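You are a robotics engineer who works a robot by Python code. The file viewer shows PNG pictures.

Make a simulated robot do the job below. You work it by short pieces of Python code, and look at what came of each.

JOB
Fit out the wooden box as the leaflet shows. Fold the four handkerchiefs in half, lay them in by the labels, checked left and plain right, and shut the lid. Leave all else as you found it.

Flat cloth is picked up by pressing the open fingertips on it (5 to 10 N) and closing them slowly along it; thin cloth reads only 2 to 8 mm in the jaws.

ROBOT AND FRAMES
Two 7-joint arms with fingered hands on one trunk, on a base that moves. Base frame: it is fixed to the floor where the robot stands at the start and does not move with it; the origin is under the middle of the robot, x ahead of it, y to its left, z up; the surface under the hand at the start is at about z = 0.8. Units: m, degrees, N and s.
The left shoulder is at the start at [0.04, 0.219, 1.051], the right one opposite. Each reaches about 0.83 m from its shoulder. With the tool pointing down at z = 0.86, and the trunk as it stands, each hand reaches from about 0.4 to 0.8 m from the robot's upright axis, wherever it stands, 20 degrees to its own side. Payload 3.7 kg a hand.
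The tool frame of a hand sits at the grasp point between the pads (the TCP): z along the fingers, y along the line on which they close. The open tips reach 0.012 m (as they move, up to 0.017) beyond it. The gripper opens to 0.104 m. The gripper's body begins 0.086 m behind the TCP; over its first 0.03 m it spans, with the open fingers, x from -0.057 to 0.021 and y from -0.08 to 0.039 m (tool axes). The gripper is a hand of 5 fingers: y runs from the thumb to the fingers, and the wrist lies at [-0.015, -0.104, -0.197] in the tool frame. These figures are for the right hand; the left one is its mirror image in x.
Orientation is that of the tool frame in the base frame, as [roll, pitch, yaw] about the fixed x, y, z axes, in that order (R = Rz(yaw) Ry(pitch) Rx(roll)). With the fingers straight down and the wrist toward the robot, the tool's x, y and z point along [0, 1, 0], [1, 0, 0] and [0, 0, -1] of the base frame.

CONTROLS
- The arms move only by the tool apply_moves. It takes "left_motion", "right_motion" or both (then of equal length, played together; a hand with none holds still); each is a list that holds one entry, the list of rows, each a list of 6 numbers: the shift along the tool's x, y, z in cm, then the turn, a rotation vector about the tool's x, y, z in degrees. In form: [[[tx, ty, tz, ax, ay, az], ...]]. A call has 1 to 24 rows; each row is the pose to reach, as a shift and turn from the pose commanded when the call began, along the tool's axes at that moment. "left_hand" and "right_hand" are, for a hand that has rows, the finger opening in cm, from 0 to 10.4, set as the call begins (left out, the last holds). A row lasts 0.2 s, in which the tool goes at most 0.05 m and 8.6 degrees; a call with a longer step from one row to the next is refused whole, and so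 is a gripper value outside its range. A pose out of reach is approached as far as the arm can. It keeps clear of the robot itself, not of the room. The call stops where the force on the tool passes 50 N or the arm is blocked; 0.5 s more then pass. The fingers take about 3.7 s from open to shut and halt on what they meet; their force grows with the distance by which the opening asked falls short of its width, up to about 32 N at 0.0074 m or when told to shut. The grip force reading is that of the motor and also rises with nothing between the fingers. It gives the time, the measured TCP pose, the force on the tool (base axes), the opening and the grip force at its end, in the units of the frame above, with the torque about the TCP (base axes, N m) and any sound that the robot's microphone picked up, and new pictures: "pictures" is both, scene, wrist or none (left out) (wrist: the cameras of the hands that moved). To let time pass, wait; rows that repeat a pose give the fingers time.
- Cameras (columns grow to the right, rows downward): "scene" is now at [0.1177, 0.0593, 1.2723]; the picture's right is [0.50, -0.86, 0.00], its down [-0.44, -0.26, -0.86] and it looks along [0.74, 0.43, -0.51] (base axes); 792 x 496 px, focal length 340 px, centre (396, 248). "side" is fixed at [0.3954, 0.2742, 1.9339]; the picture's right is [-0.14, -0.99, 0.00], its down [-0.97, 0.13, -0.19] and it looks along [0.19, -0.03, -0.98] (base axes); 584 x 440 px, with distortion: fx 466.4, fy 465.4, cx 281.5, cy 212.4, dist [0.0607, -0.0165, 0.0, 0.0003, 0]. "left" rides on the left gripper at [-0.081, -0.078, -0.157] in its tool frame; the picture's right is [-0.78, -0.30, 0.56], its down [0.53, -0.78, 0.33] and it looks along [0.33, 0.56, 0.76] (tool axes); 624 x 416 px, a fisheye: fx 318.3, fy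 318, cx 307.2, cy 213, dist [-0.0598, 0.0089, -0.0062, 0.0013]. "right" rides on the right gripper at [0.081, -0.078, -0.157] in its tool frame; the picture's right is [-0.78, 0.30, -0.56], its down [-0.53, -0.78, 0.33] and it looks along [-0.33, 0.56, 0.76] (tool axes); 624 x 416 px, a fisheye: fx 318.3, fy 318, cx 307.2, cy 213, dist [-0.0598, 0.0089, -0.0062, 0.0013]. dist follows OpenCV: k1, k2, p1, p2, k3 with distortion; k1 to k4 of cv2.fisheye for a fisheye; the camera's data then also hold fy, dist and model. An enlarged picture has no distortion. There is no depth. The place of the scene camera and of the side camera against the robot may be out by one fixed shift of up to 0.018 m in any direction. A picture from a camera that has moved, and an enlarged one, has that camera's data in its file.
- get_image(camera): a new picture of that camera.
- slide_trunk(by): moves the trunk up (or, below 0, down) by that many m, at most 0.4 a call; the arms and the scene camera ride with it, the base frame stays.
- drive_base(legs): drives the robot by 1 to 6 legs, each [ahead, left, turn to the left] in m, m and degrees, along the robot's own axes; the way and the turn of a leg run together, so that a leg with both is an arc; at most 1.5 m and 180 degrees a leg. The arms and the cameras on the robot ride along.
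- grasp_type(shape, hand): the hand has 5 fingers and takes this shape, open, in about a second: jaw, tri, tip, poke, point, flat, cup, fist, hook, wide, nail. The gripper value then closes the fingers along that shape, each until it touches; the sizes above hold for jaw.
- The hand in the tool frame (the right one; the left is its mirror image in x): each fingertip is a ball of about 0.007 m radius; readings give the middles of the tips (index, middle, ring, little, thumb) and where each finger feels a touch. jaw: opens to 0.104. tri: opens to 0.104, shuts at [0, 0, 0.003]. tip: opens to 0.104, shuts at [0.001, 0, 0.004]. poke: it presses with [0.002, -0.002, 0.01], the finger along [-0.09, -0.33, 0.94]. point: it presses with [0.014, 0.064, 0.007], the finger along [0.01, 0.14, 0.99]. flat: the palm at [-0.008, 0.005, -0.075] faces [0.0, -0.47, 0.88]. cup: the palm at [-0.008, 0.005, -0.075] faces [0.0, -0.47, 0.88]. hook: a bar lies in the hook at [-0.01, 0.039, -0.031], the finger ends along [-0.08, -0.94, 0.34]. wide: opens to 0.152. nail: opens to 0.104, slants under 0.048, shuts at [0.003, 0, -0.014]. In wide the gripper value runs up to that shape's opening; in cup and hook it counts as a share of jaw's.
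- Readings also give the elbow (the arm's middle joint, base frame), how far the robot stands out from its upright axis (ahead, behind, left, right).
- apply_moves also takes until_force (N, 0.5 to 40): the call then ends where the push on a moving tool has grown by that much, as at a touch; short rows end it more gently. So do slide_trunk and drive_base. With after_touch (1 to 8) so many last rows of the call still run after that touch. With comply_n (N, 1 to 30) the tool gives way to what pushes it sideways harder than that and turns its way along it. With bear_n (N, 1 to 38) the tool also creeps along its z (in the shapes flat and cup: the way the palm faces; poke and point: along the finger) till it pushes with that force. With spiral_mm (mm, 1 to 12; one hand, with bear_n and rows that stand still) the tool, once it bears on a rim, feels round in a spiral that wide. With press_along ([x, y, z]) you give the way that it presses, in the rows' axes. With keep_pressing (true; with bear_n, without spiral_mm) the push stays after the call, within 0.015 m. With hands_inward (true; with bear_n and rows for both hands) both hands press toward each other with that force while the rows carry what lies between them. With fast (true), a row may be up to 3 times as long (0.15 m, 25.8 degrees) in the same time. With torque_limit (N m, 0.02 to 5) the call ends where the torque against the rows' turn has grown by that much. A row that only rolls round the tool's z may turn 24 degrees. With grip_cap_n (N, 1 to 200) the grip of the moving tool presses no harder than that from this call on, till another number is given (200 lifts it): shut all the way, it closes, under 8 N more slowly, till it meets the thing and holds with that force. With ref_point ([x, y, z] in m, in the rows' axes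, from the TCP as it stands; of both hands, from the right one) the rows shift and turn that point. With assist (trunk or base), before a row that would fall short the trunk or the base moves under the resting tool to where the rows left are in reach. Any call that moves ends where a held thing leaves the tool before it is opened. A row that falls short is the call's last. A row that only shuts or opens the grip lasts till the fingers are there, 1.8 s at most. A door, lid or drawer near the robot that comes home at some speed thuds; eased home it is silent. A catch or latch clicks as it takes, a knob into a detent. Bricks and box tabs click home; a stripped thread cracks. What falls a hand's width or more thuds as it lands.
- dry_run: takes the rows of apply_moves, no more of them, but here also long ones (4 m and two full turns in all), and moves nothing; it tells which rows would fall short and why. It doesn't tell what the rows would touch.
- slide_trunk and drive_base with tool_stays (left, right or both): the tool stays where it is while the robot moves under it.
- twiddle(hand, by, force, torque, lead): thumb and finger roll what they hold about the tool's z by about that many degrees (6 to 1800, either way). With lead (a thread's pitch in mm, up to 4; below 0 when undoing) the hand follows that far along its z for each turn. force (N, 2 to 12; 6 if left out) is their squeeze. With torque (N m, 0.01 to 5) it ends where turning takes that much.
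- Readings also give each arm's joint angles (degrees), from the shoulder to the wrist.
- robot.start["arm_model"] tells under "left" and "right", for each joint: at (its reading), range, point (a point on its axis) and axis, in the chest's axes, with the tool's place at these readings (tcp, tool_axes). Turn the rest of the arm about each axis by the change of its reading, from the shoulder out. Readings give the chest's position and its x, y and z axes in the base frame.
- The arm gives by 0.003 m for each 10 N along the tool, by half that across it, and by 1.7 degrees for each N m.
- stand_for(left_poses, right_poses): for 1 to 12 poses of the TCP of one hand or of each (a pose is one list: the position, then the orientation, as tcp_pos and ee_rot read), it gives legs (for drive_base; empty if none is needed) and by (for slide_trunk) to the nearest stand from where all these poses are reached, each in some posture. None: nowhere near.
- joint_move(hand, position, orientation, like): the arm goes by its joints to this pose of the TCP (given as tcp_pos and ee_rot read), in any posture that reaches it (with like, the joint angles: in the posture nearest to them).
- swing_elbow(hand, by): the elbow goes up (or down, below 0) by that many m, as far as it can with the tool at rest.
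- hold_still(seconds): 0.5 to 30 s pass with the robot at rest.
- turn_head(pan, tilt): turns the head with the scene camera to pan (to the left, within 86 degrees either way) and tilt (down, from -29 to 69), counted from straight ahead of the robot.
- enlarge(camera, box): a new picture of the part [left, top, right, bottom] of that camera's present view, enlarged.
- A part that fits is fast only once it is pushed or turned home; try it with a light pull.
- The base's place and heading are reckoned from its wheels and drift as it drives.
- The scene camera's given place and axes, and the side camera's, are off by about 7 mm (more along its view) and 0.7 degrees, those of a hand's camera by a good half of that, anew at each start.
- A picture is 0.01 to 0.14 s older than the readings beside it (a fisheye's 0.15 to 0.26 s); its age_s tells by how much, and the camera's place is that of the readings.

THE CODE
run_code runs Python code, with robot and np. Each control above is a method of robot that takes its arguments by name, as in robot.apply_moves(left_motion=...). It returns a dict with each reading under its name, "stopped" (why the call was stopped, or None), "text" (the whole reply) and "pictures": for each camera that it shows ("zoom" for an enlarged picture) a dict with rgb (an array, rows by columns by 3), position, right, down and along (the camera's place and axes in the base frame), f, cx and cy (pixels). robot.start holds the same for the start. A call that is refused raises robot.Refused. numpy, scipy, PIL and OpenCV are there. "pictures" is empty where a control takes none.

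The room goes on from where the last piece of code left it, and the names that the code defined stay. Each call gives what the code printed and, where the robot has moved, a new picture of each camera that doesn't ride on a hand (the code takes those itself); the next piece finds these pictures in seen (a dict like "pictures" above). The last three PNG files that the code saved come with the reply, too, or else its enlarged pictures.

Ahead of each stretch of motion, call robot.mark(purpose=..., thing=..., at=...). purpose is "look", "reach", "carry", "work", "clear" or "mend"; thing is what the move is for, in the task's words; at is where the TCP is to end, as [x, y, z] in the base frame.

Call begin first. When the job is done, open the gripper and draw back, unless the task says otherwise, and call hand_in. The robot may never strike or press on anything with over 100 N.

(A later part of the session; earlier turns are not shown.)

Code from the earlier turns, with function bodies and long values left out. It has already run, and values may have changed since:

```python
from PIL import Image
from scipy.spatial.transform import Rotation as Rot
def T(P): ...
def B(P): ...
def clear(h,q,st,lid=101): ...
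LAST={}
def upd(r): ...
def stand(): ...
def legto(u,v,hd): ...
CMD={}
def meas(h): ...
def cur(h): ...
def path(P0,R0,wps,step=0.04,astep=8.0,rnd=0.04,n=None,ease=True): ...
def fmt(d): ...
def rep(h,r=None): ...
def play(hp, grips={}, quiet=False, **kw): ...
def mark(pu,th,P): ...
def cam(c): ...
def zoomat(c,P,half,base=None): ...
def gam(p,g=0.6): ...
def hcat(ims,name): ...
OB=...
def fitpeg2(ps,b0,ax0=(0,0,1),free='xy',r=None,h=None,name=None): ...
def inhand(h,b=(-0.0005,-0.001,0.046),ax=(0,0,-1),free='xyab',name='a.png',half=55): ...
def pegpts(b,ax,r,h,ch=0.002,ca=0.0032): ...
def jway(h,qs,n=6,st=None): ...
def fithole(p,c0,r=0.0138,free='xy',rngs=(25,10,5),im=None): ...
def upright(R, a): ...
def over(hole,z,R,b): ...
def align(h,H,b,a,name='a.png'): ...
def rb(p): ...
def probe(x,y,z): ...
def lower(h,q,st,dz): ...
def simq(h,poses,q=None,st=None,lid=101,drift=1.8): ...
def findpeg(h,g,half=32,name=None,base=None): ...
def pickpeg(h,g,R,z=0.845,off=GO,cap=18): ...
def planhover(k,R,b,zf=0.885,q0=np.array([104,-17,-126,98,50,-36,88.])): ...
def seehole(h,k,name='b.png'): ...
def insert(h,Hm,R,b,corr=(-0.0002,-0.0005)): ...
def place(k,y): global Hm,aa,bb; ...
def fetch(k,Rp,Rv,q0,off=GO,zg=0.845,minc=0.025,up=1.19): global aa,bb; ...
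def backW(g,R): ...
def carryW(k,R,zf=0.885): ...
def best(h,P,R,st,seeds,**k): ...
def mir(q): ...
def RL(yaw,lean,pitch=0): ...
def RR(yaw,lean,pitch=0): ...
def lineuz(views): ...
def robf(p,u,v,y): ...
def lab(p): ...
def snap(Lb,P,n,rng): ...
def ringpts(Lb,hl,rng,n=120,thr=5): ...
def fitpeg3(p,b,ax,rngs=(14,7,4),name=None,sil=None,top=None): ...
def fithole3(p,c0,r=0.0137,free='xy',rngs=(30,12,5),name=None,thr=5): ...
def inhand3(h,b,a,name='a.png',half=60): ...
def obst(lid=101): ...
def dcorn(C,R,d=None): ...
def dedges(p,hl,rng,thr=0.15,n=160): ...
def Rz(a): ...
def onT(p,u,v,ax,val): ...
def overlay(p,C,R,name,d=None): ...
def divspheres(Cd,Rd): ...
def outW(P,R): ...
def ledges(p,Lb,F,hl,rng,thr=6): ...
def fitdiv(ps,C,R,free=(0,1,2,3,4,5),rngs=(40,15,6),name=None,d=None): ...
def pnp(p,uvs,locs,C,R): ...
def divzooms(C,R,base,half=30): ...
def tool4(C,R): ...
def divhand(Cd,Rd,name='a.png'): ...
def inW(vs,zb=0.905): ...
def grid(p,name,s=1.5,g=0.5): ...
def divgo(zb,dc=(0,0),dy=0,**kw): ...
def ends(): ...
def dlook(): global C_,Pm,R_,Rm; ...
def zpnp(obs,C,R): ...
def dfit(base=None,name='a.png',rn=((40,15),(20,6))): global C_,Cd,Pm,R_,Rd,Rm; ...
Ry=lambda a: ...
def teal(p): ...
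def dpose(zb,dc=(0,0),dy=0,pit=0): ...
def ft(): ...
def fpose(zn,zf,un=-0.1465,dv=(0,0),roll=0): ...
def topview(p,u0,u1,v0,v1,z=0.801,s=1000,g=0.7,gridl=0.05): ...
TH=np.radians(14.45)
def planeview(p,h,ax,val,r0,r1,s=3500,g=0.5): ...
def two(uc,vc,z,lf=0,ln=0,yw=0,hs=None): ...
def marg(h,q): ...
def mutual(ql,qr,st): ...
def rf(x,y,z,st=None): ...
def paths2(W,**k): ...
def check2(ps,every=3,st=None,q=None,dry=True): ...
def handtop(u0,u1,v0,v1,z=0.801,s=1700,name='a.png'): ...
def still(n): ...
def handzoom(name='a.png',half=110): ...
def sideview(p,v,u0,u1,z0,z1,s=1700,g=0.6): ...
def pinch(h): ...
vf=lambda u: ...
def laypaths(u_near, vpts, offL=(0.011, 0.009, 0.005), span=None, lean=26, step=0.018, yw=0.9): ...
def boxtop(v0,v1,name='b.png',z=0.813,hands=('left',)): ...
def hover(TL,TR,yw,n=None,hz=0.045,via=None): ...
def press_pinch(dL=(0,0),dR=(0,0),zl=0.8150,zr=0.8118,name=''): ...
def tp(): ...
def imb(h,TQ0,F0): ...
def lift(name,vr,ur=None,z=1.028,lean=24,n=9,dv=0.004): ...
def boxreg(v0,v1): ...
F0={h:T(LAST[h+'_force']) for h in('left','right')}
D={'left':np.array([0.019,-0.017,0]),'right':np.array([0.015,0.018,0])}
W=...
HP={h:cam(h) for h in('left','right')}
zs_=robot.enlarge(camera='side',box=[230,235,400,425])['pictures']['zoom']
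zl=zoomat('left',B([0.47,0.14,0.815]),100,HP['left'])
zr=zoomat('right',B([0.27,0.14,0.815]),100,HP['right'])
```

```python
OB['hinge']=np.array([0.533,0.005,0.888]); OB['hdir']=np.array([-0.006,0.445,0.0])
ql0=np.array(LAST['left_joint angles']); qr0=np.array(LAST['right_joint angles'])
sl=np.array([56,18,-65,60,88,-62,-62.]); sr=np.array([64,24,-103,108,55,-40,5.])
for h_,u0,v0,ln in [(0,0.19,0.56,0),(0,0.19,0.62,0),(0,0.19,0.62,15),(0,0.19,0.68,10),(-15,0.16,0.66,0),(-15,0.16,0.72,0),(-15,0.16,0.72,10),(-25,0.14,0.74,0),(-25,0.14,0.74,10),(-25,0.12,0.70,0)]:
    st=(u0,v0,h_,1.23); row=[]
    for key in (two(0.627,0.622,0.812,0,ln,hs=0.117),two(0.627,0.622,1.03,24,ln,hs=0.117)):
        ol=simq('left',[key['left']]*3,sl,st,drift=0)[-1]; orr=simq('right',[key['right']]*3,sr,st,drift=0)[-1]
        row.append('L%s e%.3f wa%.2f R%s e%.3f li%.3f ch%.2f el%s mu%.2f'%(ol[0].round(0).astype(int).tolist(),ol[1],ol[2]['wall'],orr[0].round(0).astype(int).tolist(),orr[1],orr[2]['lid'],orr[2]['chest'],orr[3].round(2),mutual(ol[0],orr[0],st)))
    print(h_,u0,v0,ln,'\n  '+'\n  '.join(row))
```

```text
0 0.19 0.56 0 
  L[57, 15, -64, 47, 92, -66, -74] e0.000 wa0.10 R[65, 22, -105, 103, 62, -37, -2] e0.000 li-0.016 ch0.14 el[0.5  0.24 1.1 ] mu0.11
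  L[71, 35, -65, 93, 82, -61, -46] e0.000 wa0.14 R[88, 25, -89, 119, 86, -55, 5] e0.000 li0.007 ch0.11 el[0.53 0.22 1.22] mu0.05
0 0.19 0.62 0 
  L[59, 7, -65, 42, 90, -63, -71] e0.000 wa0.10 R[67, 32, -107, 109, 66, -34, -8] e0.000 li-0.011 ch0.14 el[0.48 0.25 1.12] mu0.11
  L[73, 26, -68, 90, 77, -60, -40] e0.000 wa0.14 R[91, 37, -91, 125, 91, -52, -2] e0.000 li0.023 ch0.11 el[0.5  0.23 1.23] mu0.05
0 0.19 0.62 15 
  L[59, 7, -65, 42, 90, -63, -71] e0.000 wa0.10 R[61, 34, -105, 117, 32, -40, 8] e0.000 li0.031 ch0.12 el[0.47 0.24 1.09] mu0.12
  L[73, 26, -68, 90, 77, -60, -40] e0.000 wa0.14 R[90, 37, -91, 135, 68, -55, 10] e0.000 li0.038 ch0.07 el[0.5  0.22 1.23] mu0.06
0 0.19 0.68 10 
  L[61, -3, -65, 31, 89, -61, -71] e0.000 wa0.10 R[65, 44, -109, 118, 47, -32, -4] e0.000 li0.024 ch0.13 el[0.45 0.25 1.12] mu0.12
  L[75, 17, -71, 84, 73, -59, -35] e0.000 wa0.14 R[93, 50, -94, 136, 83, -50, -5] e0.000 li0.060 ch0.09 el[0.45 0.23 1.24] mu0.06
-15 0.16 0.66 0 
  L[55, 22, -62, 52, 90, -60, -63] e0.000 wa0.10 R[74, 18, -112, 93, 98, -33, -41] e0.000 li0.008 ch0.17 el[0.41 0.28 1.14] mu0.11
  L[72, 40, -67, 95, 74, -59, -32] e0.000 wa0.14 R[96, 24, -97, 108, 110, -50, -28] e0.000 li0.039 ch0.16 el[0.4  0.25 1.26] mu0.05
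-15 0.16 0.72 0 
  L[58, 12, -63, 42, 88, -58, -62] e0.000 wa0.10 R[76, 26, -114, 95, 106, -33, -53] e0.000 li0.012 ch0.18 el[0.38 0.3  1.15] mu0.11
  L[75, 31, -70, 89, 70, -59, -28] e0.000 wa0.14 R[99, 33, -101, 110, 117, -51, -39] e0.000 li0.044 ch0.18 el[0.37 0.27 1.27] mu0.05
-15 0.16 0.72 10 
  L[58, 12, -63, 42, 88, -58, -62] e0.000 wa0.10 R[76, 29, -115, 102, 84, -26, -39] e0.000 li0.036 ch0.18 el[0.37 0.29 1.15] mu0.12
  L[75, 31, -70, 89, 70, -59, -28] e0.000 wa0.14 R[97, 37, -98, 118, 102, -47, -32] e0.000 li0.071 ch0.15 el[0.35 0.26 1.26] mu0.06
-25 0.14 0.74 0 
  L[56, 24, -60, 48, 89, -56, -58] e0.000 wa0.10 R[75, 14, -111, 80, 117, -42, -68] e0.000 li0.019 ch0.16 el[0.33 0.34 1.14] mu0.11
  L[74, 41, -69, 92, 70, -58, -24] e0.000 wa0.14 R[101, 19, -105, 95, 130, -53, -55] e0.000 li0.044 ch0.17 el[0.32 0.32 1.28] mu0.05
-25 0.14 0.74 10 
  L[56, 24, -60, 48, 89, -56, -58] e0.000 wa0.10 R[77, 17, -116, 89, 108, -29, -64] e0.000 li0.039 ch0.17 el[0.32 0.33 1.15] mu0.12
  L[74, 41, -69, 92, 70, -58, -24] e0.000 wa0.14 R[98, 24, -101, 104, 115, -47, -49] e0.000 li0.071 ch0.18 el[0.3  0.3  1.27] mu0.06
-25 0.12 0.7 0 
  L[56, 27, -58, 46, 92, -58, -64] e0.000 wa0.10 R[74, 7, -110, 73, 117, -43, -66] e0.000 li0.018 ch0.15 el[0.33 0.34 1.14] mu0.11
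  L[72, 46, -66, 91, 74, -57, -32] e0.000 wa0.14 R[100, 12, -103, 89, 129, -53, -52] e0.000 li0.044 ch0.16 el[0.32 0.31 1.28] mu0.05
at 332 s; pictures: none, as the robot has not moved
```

```python
def legs(pts):
    keep=LAST['robot x, y, heading']; out=[]
    for u,v,hd in pts:
        out.append(legto(u,v,hd)); b=B([u,v,0]); LAST['robot x, y, heading']=[b[0],b[1],hd+np.degrees(TH)]
    LAST['robot x, y, heading']=keep; return out
def drivecheck(pts,q=None):
    q=q or {h:np.array(LAST[h+'_joint angles']) for h in('left','right')}; a=np.array(stand()); m={}
    for p in pts:
        b=np.r_[p,a[3]]
        for t in np.linspace(0,1,9):
            for h in q:
                for k,v in clear(h,q[h],tuple(a+(b-a)*t)).items(): m[h[0]+k]=min(m.get(h[0]+k,9),v)
        a=b
    print({k:float(v) for k,v in m.items()}); return min(m.values())
pts=[(-0.025,0.60,-5),(0.17,0.68,-12)]
if drivecheck(pts)>0.035:
    mark('reach','pink handkerchief',[0.65,0.57,0.93])
    r=upd(robot.drive_base(legs=legs(pts))); CMD.clear(); print(r['stopped'],stand()); rep('left');rep('right')
    handtop(0.44,0.81,0.45,0.81,z=0.801,s=1650)
    Image.fromarray(topview(r['pictures']['scene'],0.3,0.9,0.3,1.15,z=0.8,s=1200)).save('b.png')
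```

```text
{'lleaf': 0.184, 'llid': 0.051, 'lwall': 0.225, 'lchest': 0.16, 'rleaf': 0.248, 'rlid': 0.089, 'rwall': 0.402, 'rchest': 0.079}
None (np.float64(0.16814295018247652), np.float64(0.6701418643122763), np.float64(-11.784736456811759), np.float64(1.2315000000000003))
left P [0.6529 0.5607 0.9338] yaw -101.4 z [ 0.37  -0.074 -0.926] F [-1.5  1.3  0.5] w 0.0381 g 0.1 q [ 54.  26. -63.  99.  60. -61. -36.] el [0.511 0.946 1.068] le0.612 li0.098 wa0.226 ch0.160 cz 1.232
right P [0.4456 0.5964 0.9297] yaw 78.5 z [ 0.002  0.001 -1.   ] F [ 0.2 -0.1  0.2] w 0.0385 g 0.1 q [ 75.  41. -97. 129.  70. -48.  -0.] el [0.358 0.21  1.163] le0.314 li0.088 wa0.404 ch0.079 cz 1.232
at 337 s; pictures: scene, side, a.png, b.png
```

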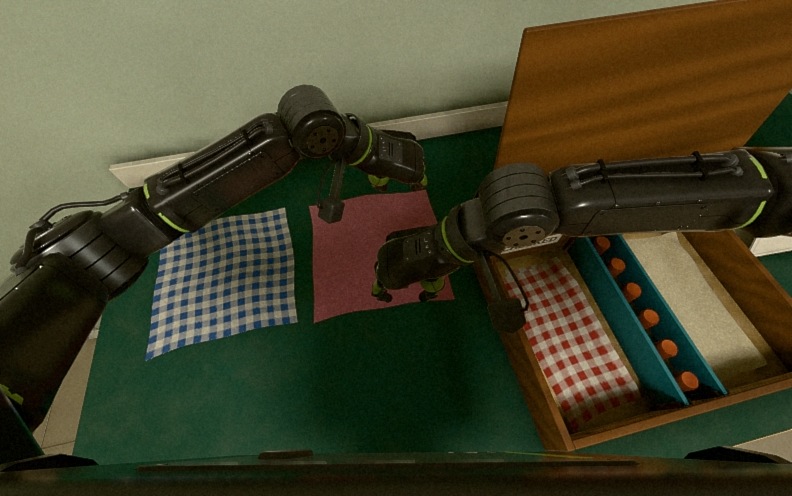

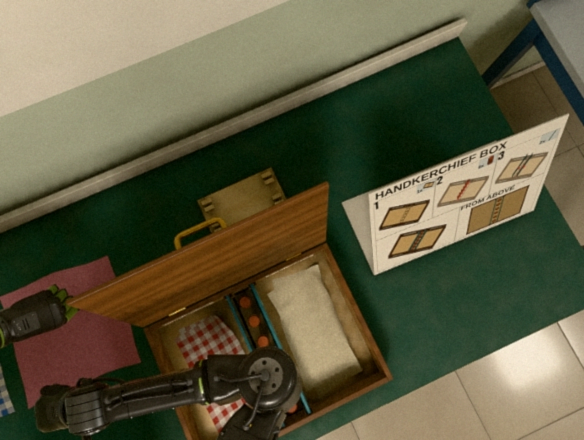

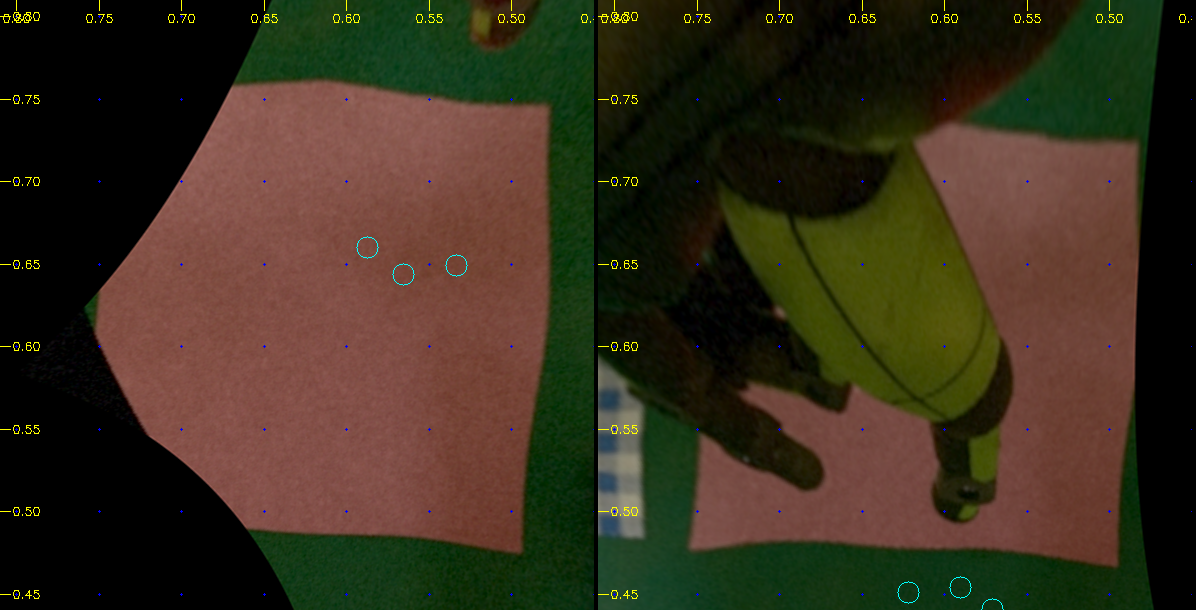

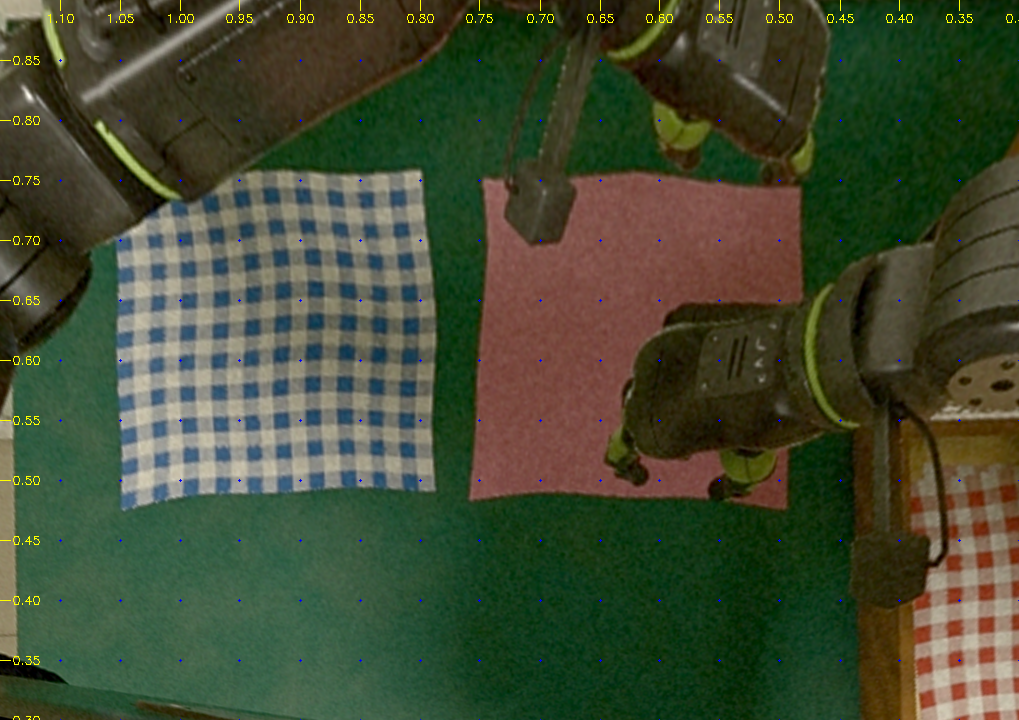

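```python
def hover(TL,TR,yw,n=None,hz=0.04,ln=0,pit=-0.2):
    W={'left':[(np.r_[TL,0.813+hz],RL(-90+yw,0,pit))],'right':[(np.r_[TR,0.810+hz],RR(90+yw,ln,pit))]}
    return paths2(W,step=0.03,**({'n':n} if n else {}))
PS=hover([0.7375,0.614],[0.498,0.6295],-3,ln=14,n=7)
qq=check2(PS,every=3)
mark('reach','pink handkerchief',np.r_[0.7375,0.614,0.813])
r=play(PS,{'left':4.0,'right':4.0})
handtop(0.44,0.81,0.45,0.81,z=0.802,s=1650)
```

```text
2 l [55, 25, -62, 84, 72, -60, -44] e0.000 le0.646 li0.153 wa0.177 ch0.159 | r [69, 36, -97, 124, 62, -46, -5] e0.000 le0.316 li0.079 wa0.389 ch0.088 mu0.076
5 l [57, 19, -59, 59, 83, -65, -57] e0.000 le0.688 li0.218 wa0.110 ch0.149 | r [63, 32, -98, 117, 53, -43, -11] e0.000 le0.324 li0.068 wa0.372 ch0.115 mu0.121
6 l [58, 17, -58, 54, 85, -66, -59] e0.000 le0.695 li0.228 wa0.099 ch0.146 | r [62, 31, -97, 115, 52, -43, -12] e0.000 le0.326 li0.066 wa0.369 ch0.120 mu0.128
min {'left': 'le0.621 li0.112 wa0.099 ch0.146', 'right': 'le0.314 li0.066 wa0.369 ch0.081'} mutual 0.050 err 0.0000
every row is in reach
left fingertips at the last pose, as now bent (base frame): [[0.566, 0.752, 0.85], [0.569, 0.784, 0.902], [0.584, 0.79, 0.909], [0.595, 0.793, 0.916], [0.555, 0.805, 0.851]]
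right fingertips at the last pose, as now bent (base frame): [[0.321, 0.759, 0.846], [0.323, 0.729, 0.89
left P [0.7373 0.6135 0.8537] yaw -92.9 z [ 0.002  0.005 -1.   ] F [-0.6  0.6 -0.3] w 0.0392 g 0.0 q [ 57.  17. -57.  55.  83. -66. -59.] el [0.523 0.898 1.075] le0.693 li0.226 wa0.100 ch0.146 cz 1.232
right P [0.4971 0.6285 0.8502] yaw 87.1 z [ 0.238 -0.015 -0.971] F [ 0.1 -0.1  0.3] w 0.0403 g 0.0 q [  66.   31. -101.  116.   52.  -40.  -10.] el [0.379 0.252 1.115] le0.325 li0.065 wa0.369 ch0.121 cz 1.232
   > left joints allow a turn about the tool's z of: [20.0, -170.0]
   > right joints allow a turn about the tool's z of: [140.0, -210.0]
at 340 s; pictures: scene, side, a.png
```

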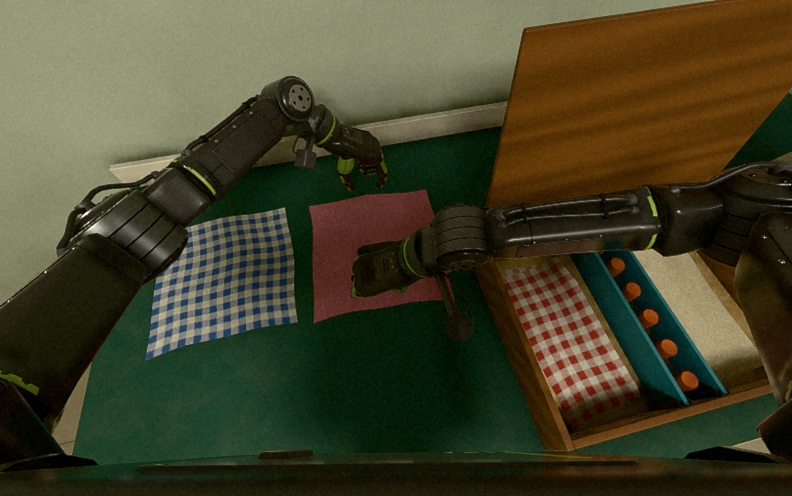

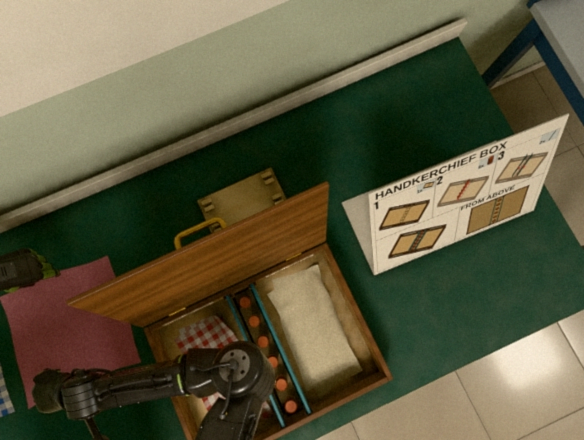

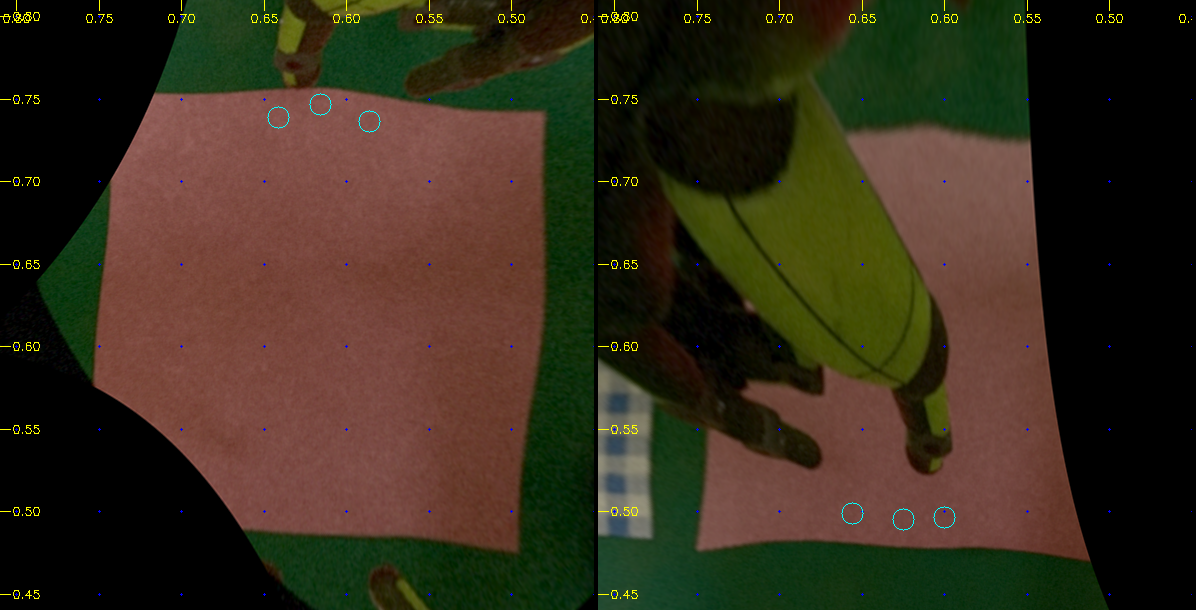

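```python
def press(dL=(0,0),dR=(0,0),zl=0.8160,zr=0.8130,name='',F=9):
    global AIR
    W={}
    for h,d,z in(('left',dL,zl),('right',dR,zr)):
        P,R=cur(h); W[h]=[(np.r_[P[:2]+d,z+0.012],R),(np.r_[P[:2]+d,z],R)]
    AIR={h:(T(LAST[h+'_wrist_torque']),T(LAST[h+'_force'])) for h in W}
    mark('reach',name,W['left'][-1][0])
    play(paths2(W,step=0.02,rnd=0.005),quiet=True)
    r=play(still(4),bear_n=F); tp()
    return [imb(h,*AIR[h]) for h in('left','right')]
c=press((-0.002,0),(0,0),name='pink handkerchief')
handzoom('b.png')
```

```text
left P [0.7352 0.6118 0.8126] yaw -93.0 z [ 0.003 -0.    -1.   ] F [-2.5  2.  10.5] w 0.0403 g 0.2 q [ 55.  13. -57.  47.  83. -63. -66.] el [0.517 0.88  1.062] le0.697 li0.229 wa0.102 ch0.134 cz 1.232
right P [0.4988 0.629  0.8099] yaw 87.2 z [ 0.242 -0.01  -0.97 ] F [-1.1 -1.8  8.2] w 0.0395 g 0.0 q [  62.   30. -103.  110.   50.  -36.  -12.] el [0.374 0.26  1.094] le0.331 li0.059 wa0.369 ch0.147 cz 1.232
   > left_mean force: [-1.21, 0.92, 6.26]
   > left_touch: [[-0.0025, 0.0281, 0.0124], -, -, -, -]
   > right_mean force: [-0.49, -1.19, 6.37]
   > right_touch: [[0.0029, 0.028, 0.0118], -, -, -, [0.0026, -0.0312, 0.012]]
   > left joints allow a turn about the tool's z of: [10.0, -160.0]
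   > right joints allow a turn about the tool's z of: [140.0, -210.0]
[[[-0.0001, 0.0262, 0.0043], [0.0001, -0.0296, 0.0028]], [[0.0005, 0.0253, 0.0036], [-0.0007, -0.0291, 0.0022]]]
left F [-1.9  1.4 10.8] tq [ 0.041 -0.    -0.02 ] centre of load dv 0.0024
right F [-1.2 -1.7  7.9] tq [0.126 0.009 0.03 ] centre of load dv 0.0183
at 342 s; pictures: scene, side, b.png
```

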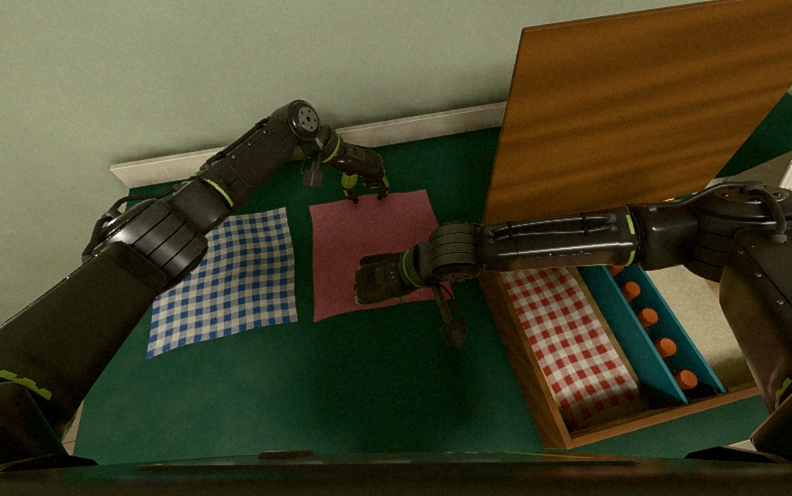

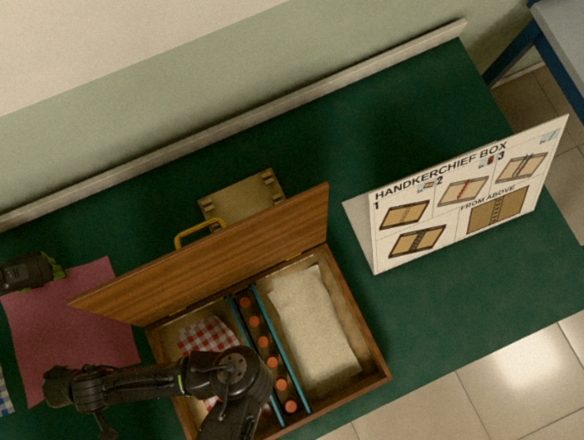

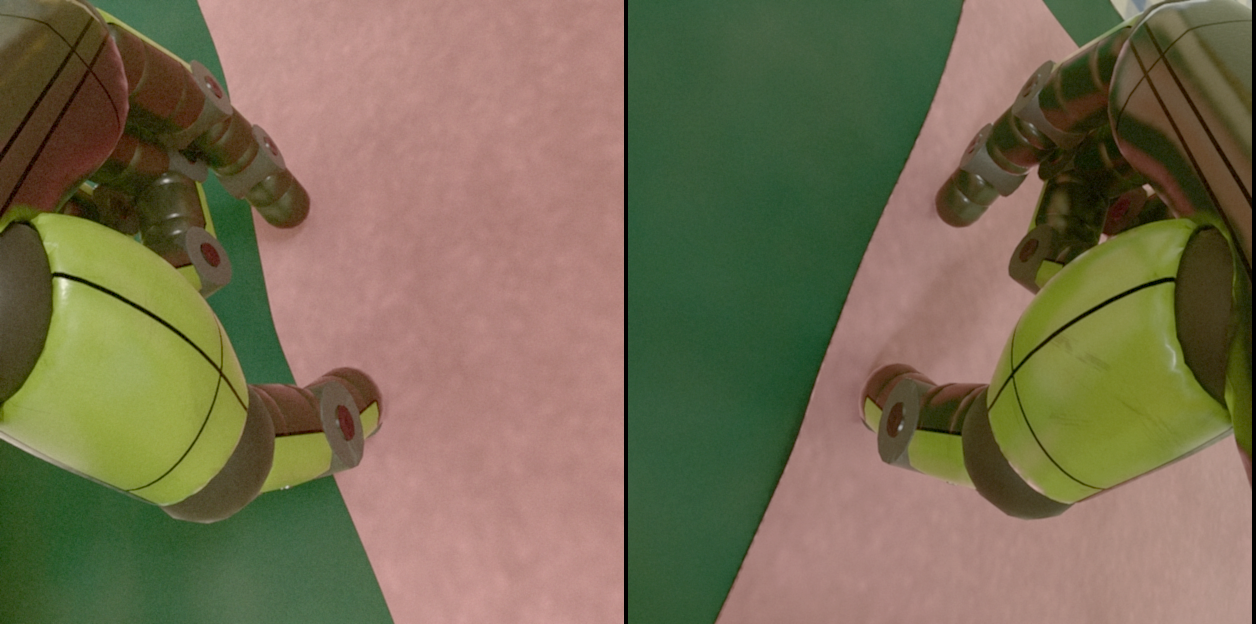

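```python
def pitched(h,a):
    P,R=cur(h); return (P,R@Rot.from_euler('x',-a,degrees=True).as_matrix())
mark('work','pinch the pink handkerchief on its middle line',meas('left')[0])
r=play({'left':[pitched('left',0)]*2,'right':[pitched('right',0.45)]*2},{'left':2.2,'right':2.2},bear_n=10); tp()
[imb(h,*AIR[h]) for h in('left','right')]
handzoom('b.png')
handtop(0.44,0.81,0.45,0.81,z=0.801,s=1650)
```

```text
left P [0.7348 0.6103 0.8132] yaw -93.1 z [ 0.003 -0.004 -1.   ] F [-2.4 -1.2  9.1] w 0.0336 g 4.4 q [ 55.  13. -56.  47.  84. -63. -66.] el [0.517 0.88  1.062] le0.696 li0.229 wa0.102 ch0.134 cz 1.232
right P [0.4984 0.63   0.81  ] yaw 87.3 z [ 0.244 -0.002 -0.97 ] F [-1.8  1.6  9. ] w 0.0266 g 0.1 q [  62.   30. -103.  110.   50.  -35.  -12.] el [0.374 0.26  1.093] le0.330 li0.059 wa0.369 ch0.147 cz 1.232
   > left_touch: [[-0.0035, 0.0275, 0.0126], -, -, -, -]
   > right_touch: [[0.0019, 0.0243, 0.0131], -, -, -, [0.0031, -0.0274, 0.0114]]
   > left joints allow a turn about the tool's z of: [20.0, -160.0]
   > right joints allow a turn about the tool's z of: [140.0, -210.0]
[[[0.0001, 0.0241, 0.0048], [0.0001, -0.0296, 0.0028]], [[0.0003, 0.0216, 0.0052], [-0.0015, -0.024, 0.0025]]]
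left F [-1.8 -1.8  9.4] tq [-0.177  0.035 -0.02 ] centre of load dv -0.0167
right F [-1.8  1.7  8.7] tq [0.182 0.025 0.06 ] centre of load dv 0.0188
at 343 s; pictures: scene, side, b.png, a.png
```

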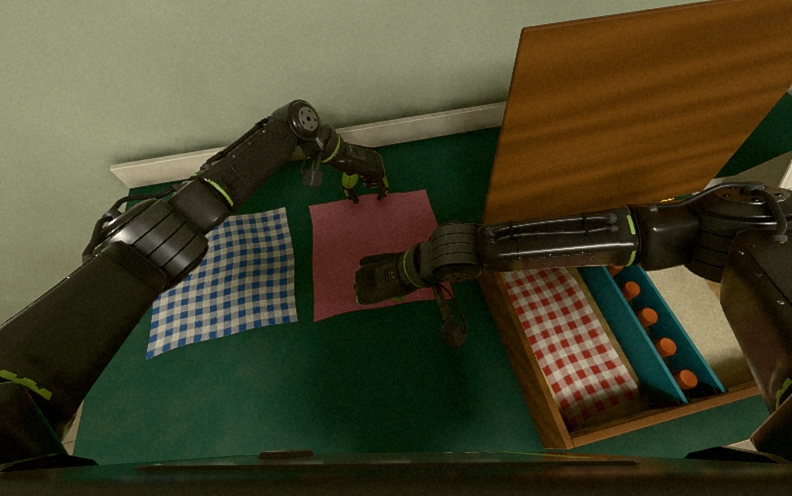

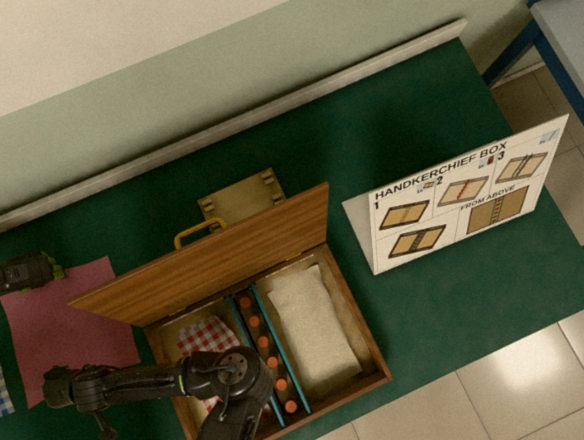

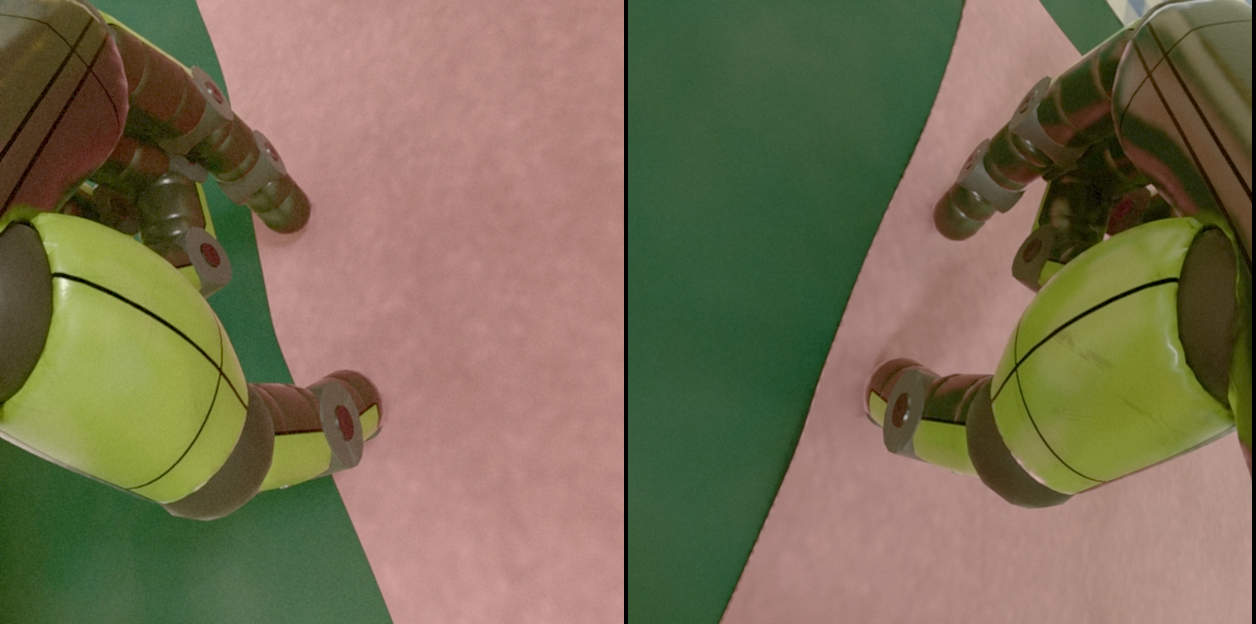

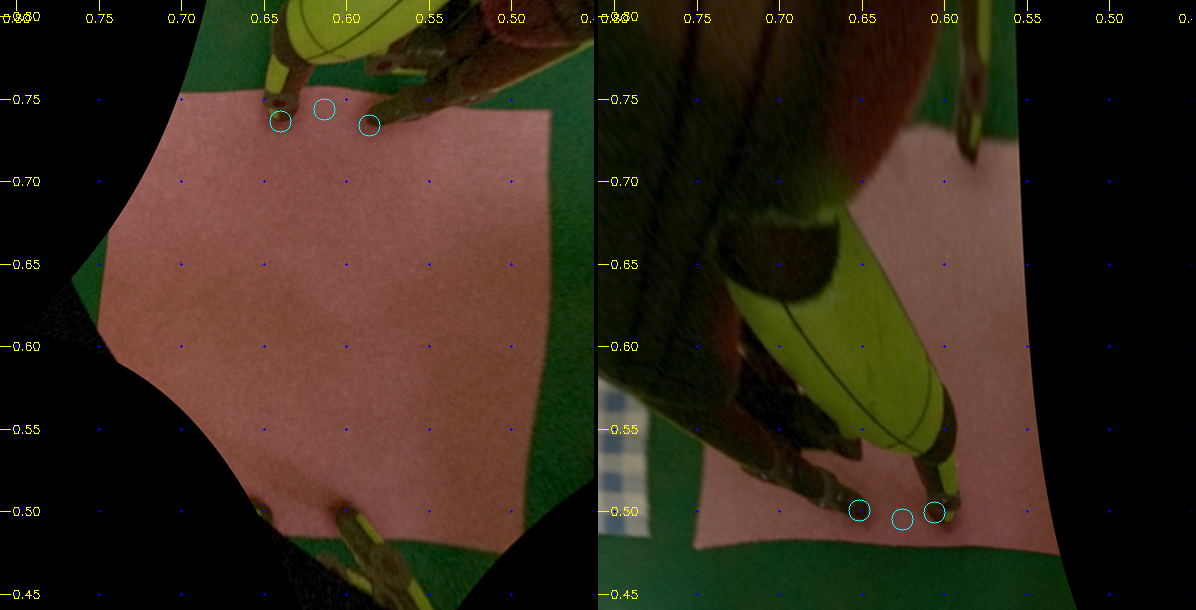

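```python
r=play({'left':[pitched('left',0.6)]*3,'right':[pitched('right',0.6)]*3},{'left':0,'right':0},bear_n=10,grip_cap_n=16); tp()
[imb(h,*AIR[h]) for h in('left','right')]
handzoom('b.png')
handtop(0.44,0.81,0.45,0.81,z=0.801,s=1650)
```

```text
left P [0.7356 0.6124 0.8108] yaw -93.0 z [-0.    -0.005 -1.   ] F [-2.1  1.   3. ] w 0.0133 g 15.6 q [ 55.  14. -56.  47.  84. -63. -66.] el [0.515 0.882 1.061] le0.699 li0.231 wa0.101 ch0.134 cz 1.232
right P [0.5013 0.627  0.8077] yaw 87.4 z [ 0.246  0.    -0.969] F [ 0.3 -0.8  0.9] w 0.0109 g 15.5 q [  62.   30. -103.  109.   50.  -34.  -13.] el [0.372 0.258 1.094] le0.328 li0.054 wa0.365 ch0.150 cz 1.232
   > left_mean force: [-2.04, 3.51, 5.69]
   > right_mean force: [-0.19, -4.3, 8.06]
   > left joints allow a turn about the tool's z of: [20.0, -160.0]
   > right joints allow a turn about the tool's z of: [140.0, -210.0]
   > stopped in row 3 (right hand): the held thing left the tool; the commanded pose is now the measured one
[[[-0.0014, 0.0036, 0.0004], [-0.0012, -0.0099, 0.0011]], [[0.0038, -0.0001, -0.0002], [-0.0013, -0.0083, 0.0006]]]
left F [-1.5  0.4  3.3] tq [0.005 0.019 0.03 ] centre of load dv 0.0002
right F [ 0.2 -0.7  0.6] tq [0.012 0.007 0.   ] centre of load dv 0.0328
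at 345 s; pictures: scene, side, b.png, a.png
```

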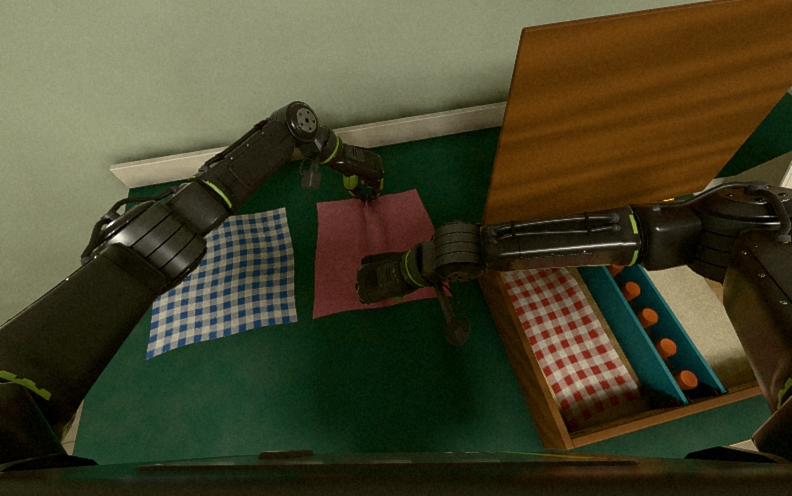

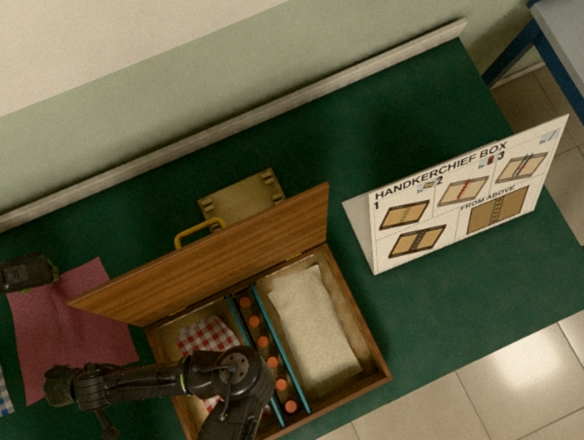

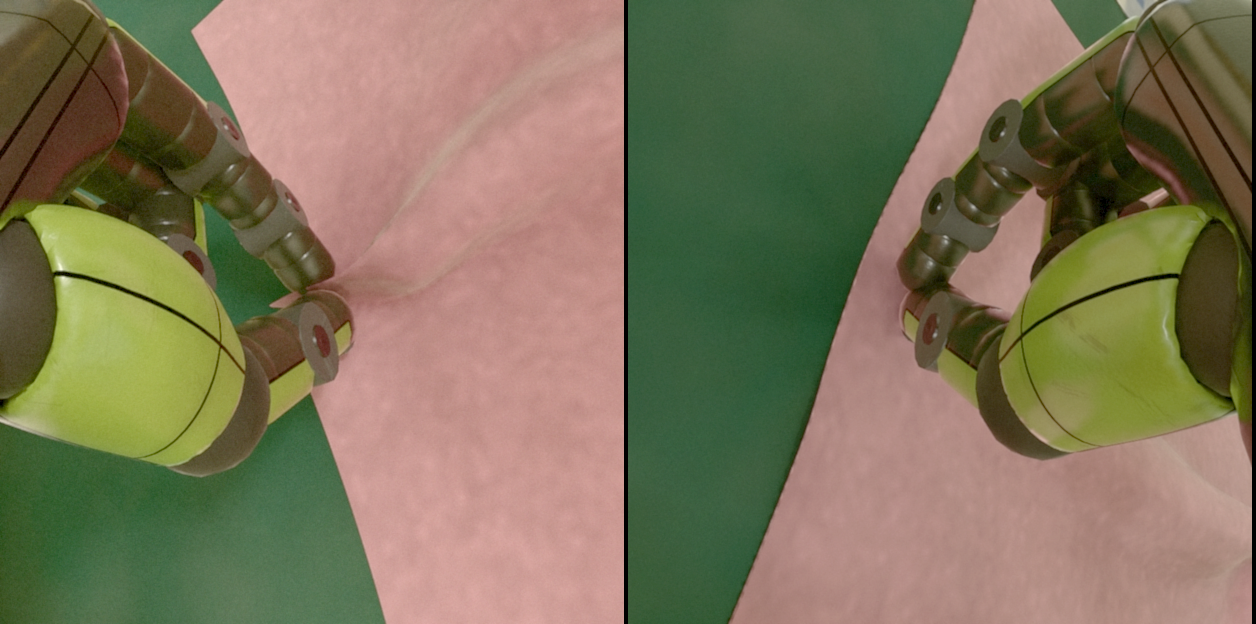

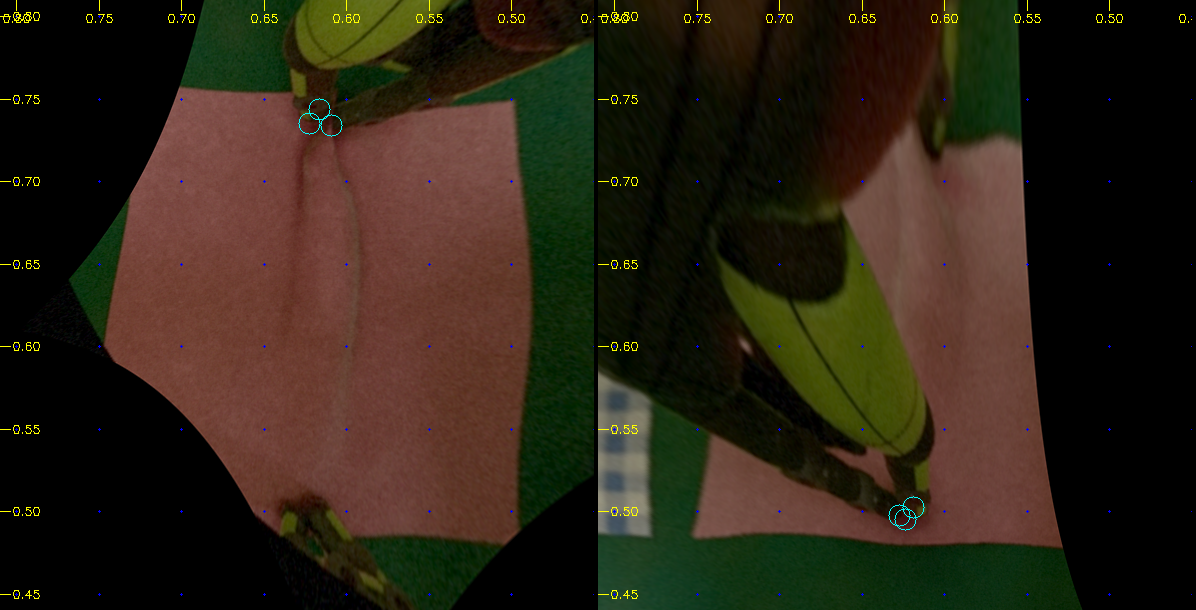

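```python
def repress(h,TP,Rn,opening,name,F=9):
    CMD.clear(); P,R=cur(h); z0=0.813 if h=='left' else 0.810
    mark('mend',name,np.r_[TP,z0])
    ps=[(P+[0,0,0.005],R)]+path(P+[0,0,0.005],R,[(np.r_[TP,z0+0.011],Rn)],n=6,ease=False)+[(np.r_[TP,z0+0.005],Rn)]
    r=play({h:ps},{h:opening},quiet=True)
    AIR[h]=(T(LAST[h+'_wrist_torque']),T(LAST[h+'_force']))
    r=play({h:[cur(h)]*5},bear_n=F); tp(); return imb(h,*AIR[h])
o=simq('right',[(np.array([0.503,0.63,0.81]),RR(87,6,-0.3))]*2); print(fmt(o[-1][2]))
c=repress('right',[0.503,0.630],RR(87,6,-0.3),3.8,'pinch the near end of the pink handkerchief again')
if abs(c)<0.016:
    r=play({'right':[cur('right')]*3},{'right':0},bear_n=10,grip_cap_n=12); tp()
handzoom('b.png')
handtop(0.44,0.81,0.45,0.81,z=0.801,s=1650)
```

```text
le0.336 li0.035 wa0.354 ch0.155
right P [0.5031 0.6315 0.8097] yaw 86.9 z [ 0.104 -0.011 -0.995] F [-1.4 -0.5  8.9] w 0.0374 g 0.0 q [  66.   27. -105.  104.   68.  -35.  -20.] el [0.392 0.272 1.109] le0.337 li0.035 wa0.354 ch0.156 cz 1.232
   > left_mean force: [-0.76, -0.32, 3.38]
   > right_mean force: [-0.79, -0.78, 6.76]
   > right_touch: [[0.0024, 0.0289, 0.0127], -, -, -, [0.0032, -0.0301, 0.0117]]
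   > right joints allow a turn about the tool's z of: [140.0, -180.0]
[[[-0.0028, 0.0039, 0.0019], [0.0027, -0.0101, 0.001]], [[-0.0005, 0.027, 0.0037], [0.0002, -0.0262, 0.0028]]]
right F [-1.7 -0.2  8.7] tq [-0.266  0.048 -0.05 ] centre of load dv -0.0304
at 348 s; pictures: scene, side, b.png, a.png
```

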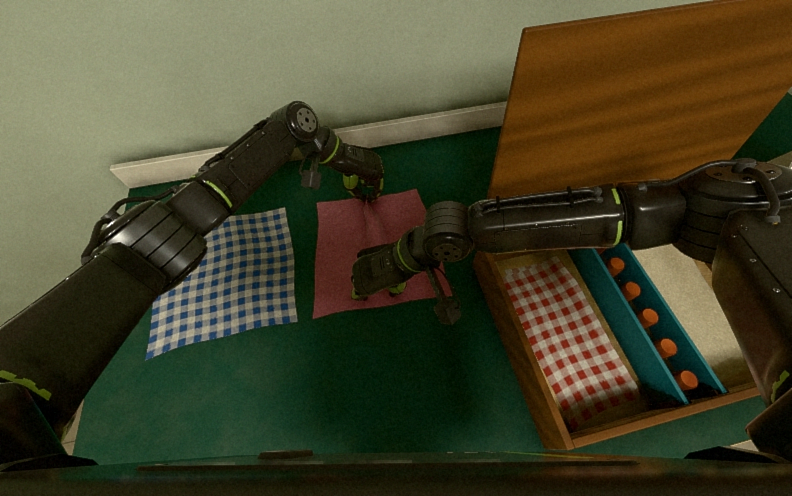

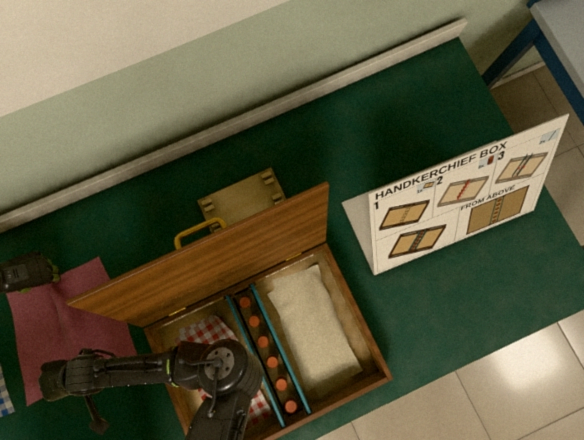

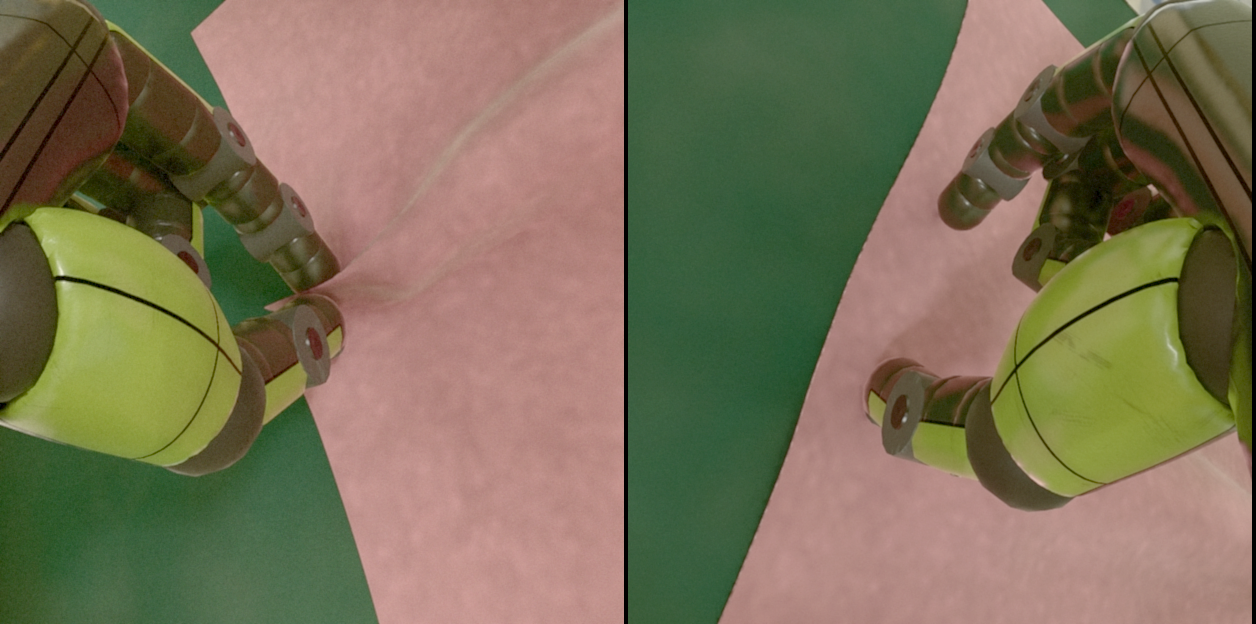

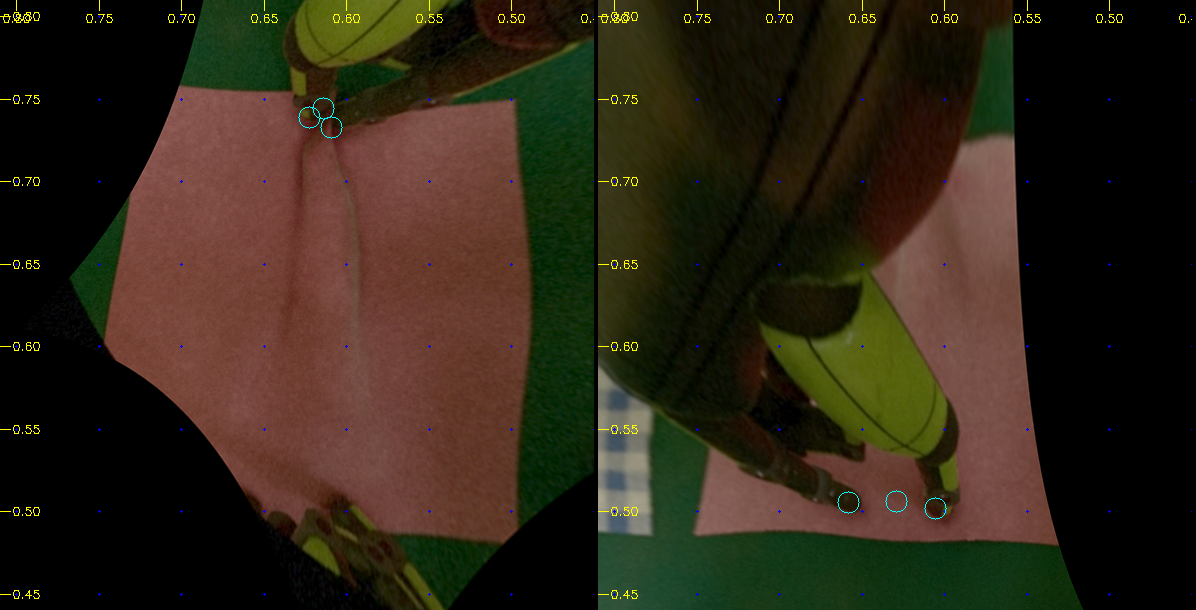

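```python
print(AIR['right'],T(LAST['right_wrist_torque']))
CMD.clear(); P,R=cur('right'); Rn=RR(87,6,-0.2)
ps=[(P+[0,0,0.006],R),(np.array([0.5075,0.630,0.8185]),Rn),(np.array([0.5075,0.630,0.817]),Rn)]
r=play({'right':ps,'left':[cur('left')]*3},grip_cap_n=11,quiet=True); print(LAST['right_force'],LAST['right_wrist_torque'])
AIR['right']=(T(LAST['right_wrist_torque']),T(LAST['right_force']))
P,R=cur('right')
r=play({'right':[(P+[0,0,-0.004],R)]*5},bear_n=6); tp(); imb('right',*AIR['right'])
```

```text
(array([0.0172, 0.0266, 0.02  ]), array([ 0.3374, -0.2935,  0.2   ])) [-0.2493  0.0746 -0.03  ]
[0.2, -0.2, 0.0] [0.02, 0.01, 0.0]
right P [0.5086 0.6299 0.8094] yaw 86.9 z [ 0.106 -0.009 -0.994] F [-0.1  0.8  6.1] w 0.0343 g 0.1 q [  66.   27. -105.  103.   70.  -35.  -22.] el [0.392 0.272 1.11 ] le0.337 li0.030 wa0.348 ch0.160 cz 1.232
   > left_mean force: [-1.87, -0.08, 4.65]
   > left_touch: [-, -, -, -, [-0.0011, -0.0132, 0.0105]]
   > right_mean force: [-0.1, -1.51, 7.27]
   > right_touch: [[0.0031, 0.0241, 0.0121], -, -, -, [0.0025, -0.0282, 0.0121]]
   > right joints allow a turn about the tool's z of: [140.0, -180.0]
[[[-0.0021, 0.0038, 0.0033], [0.002, -0.0097, 0.0021]], [[0.0011, 0.0232, 0.0033], [-0.0004, -0.0252, 0.0041]]]
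right F [-0.3  1.   6.1] tq [-0.051  0.003  0.   ] centre of load dv -0.0101
at 351 s; pictures: scene, side
```

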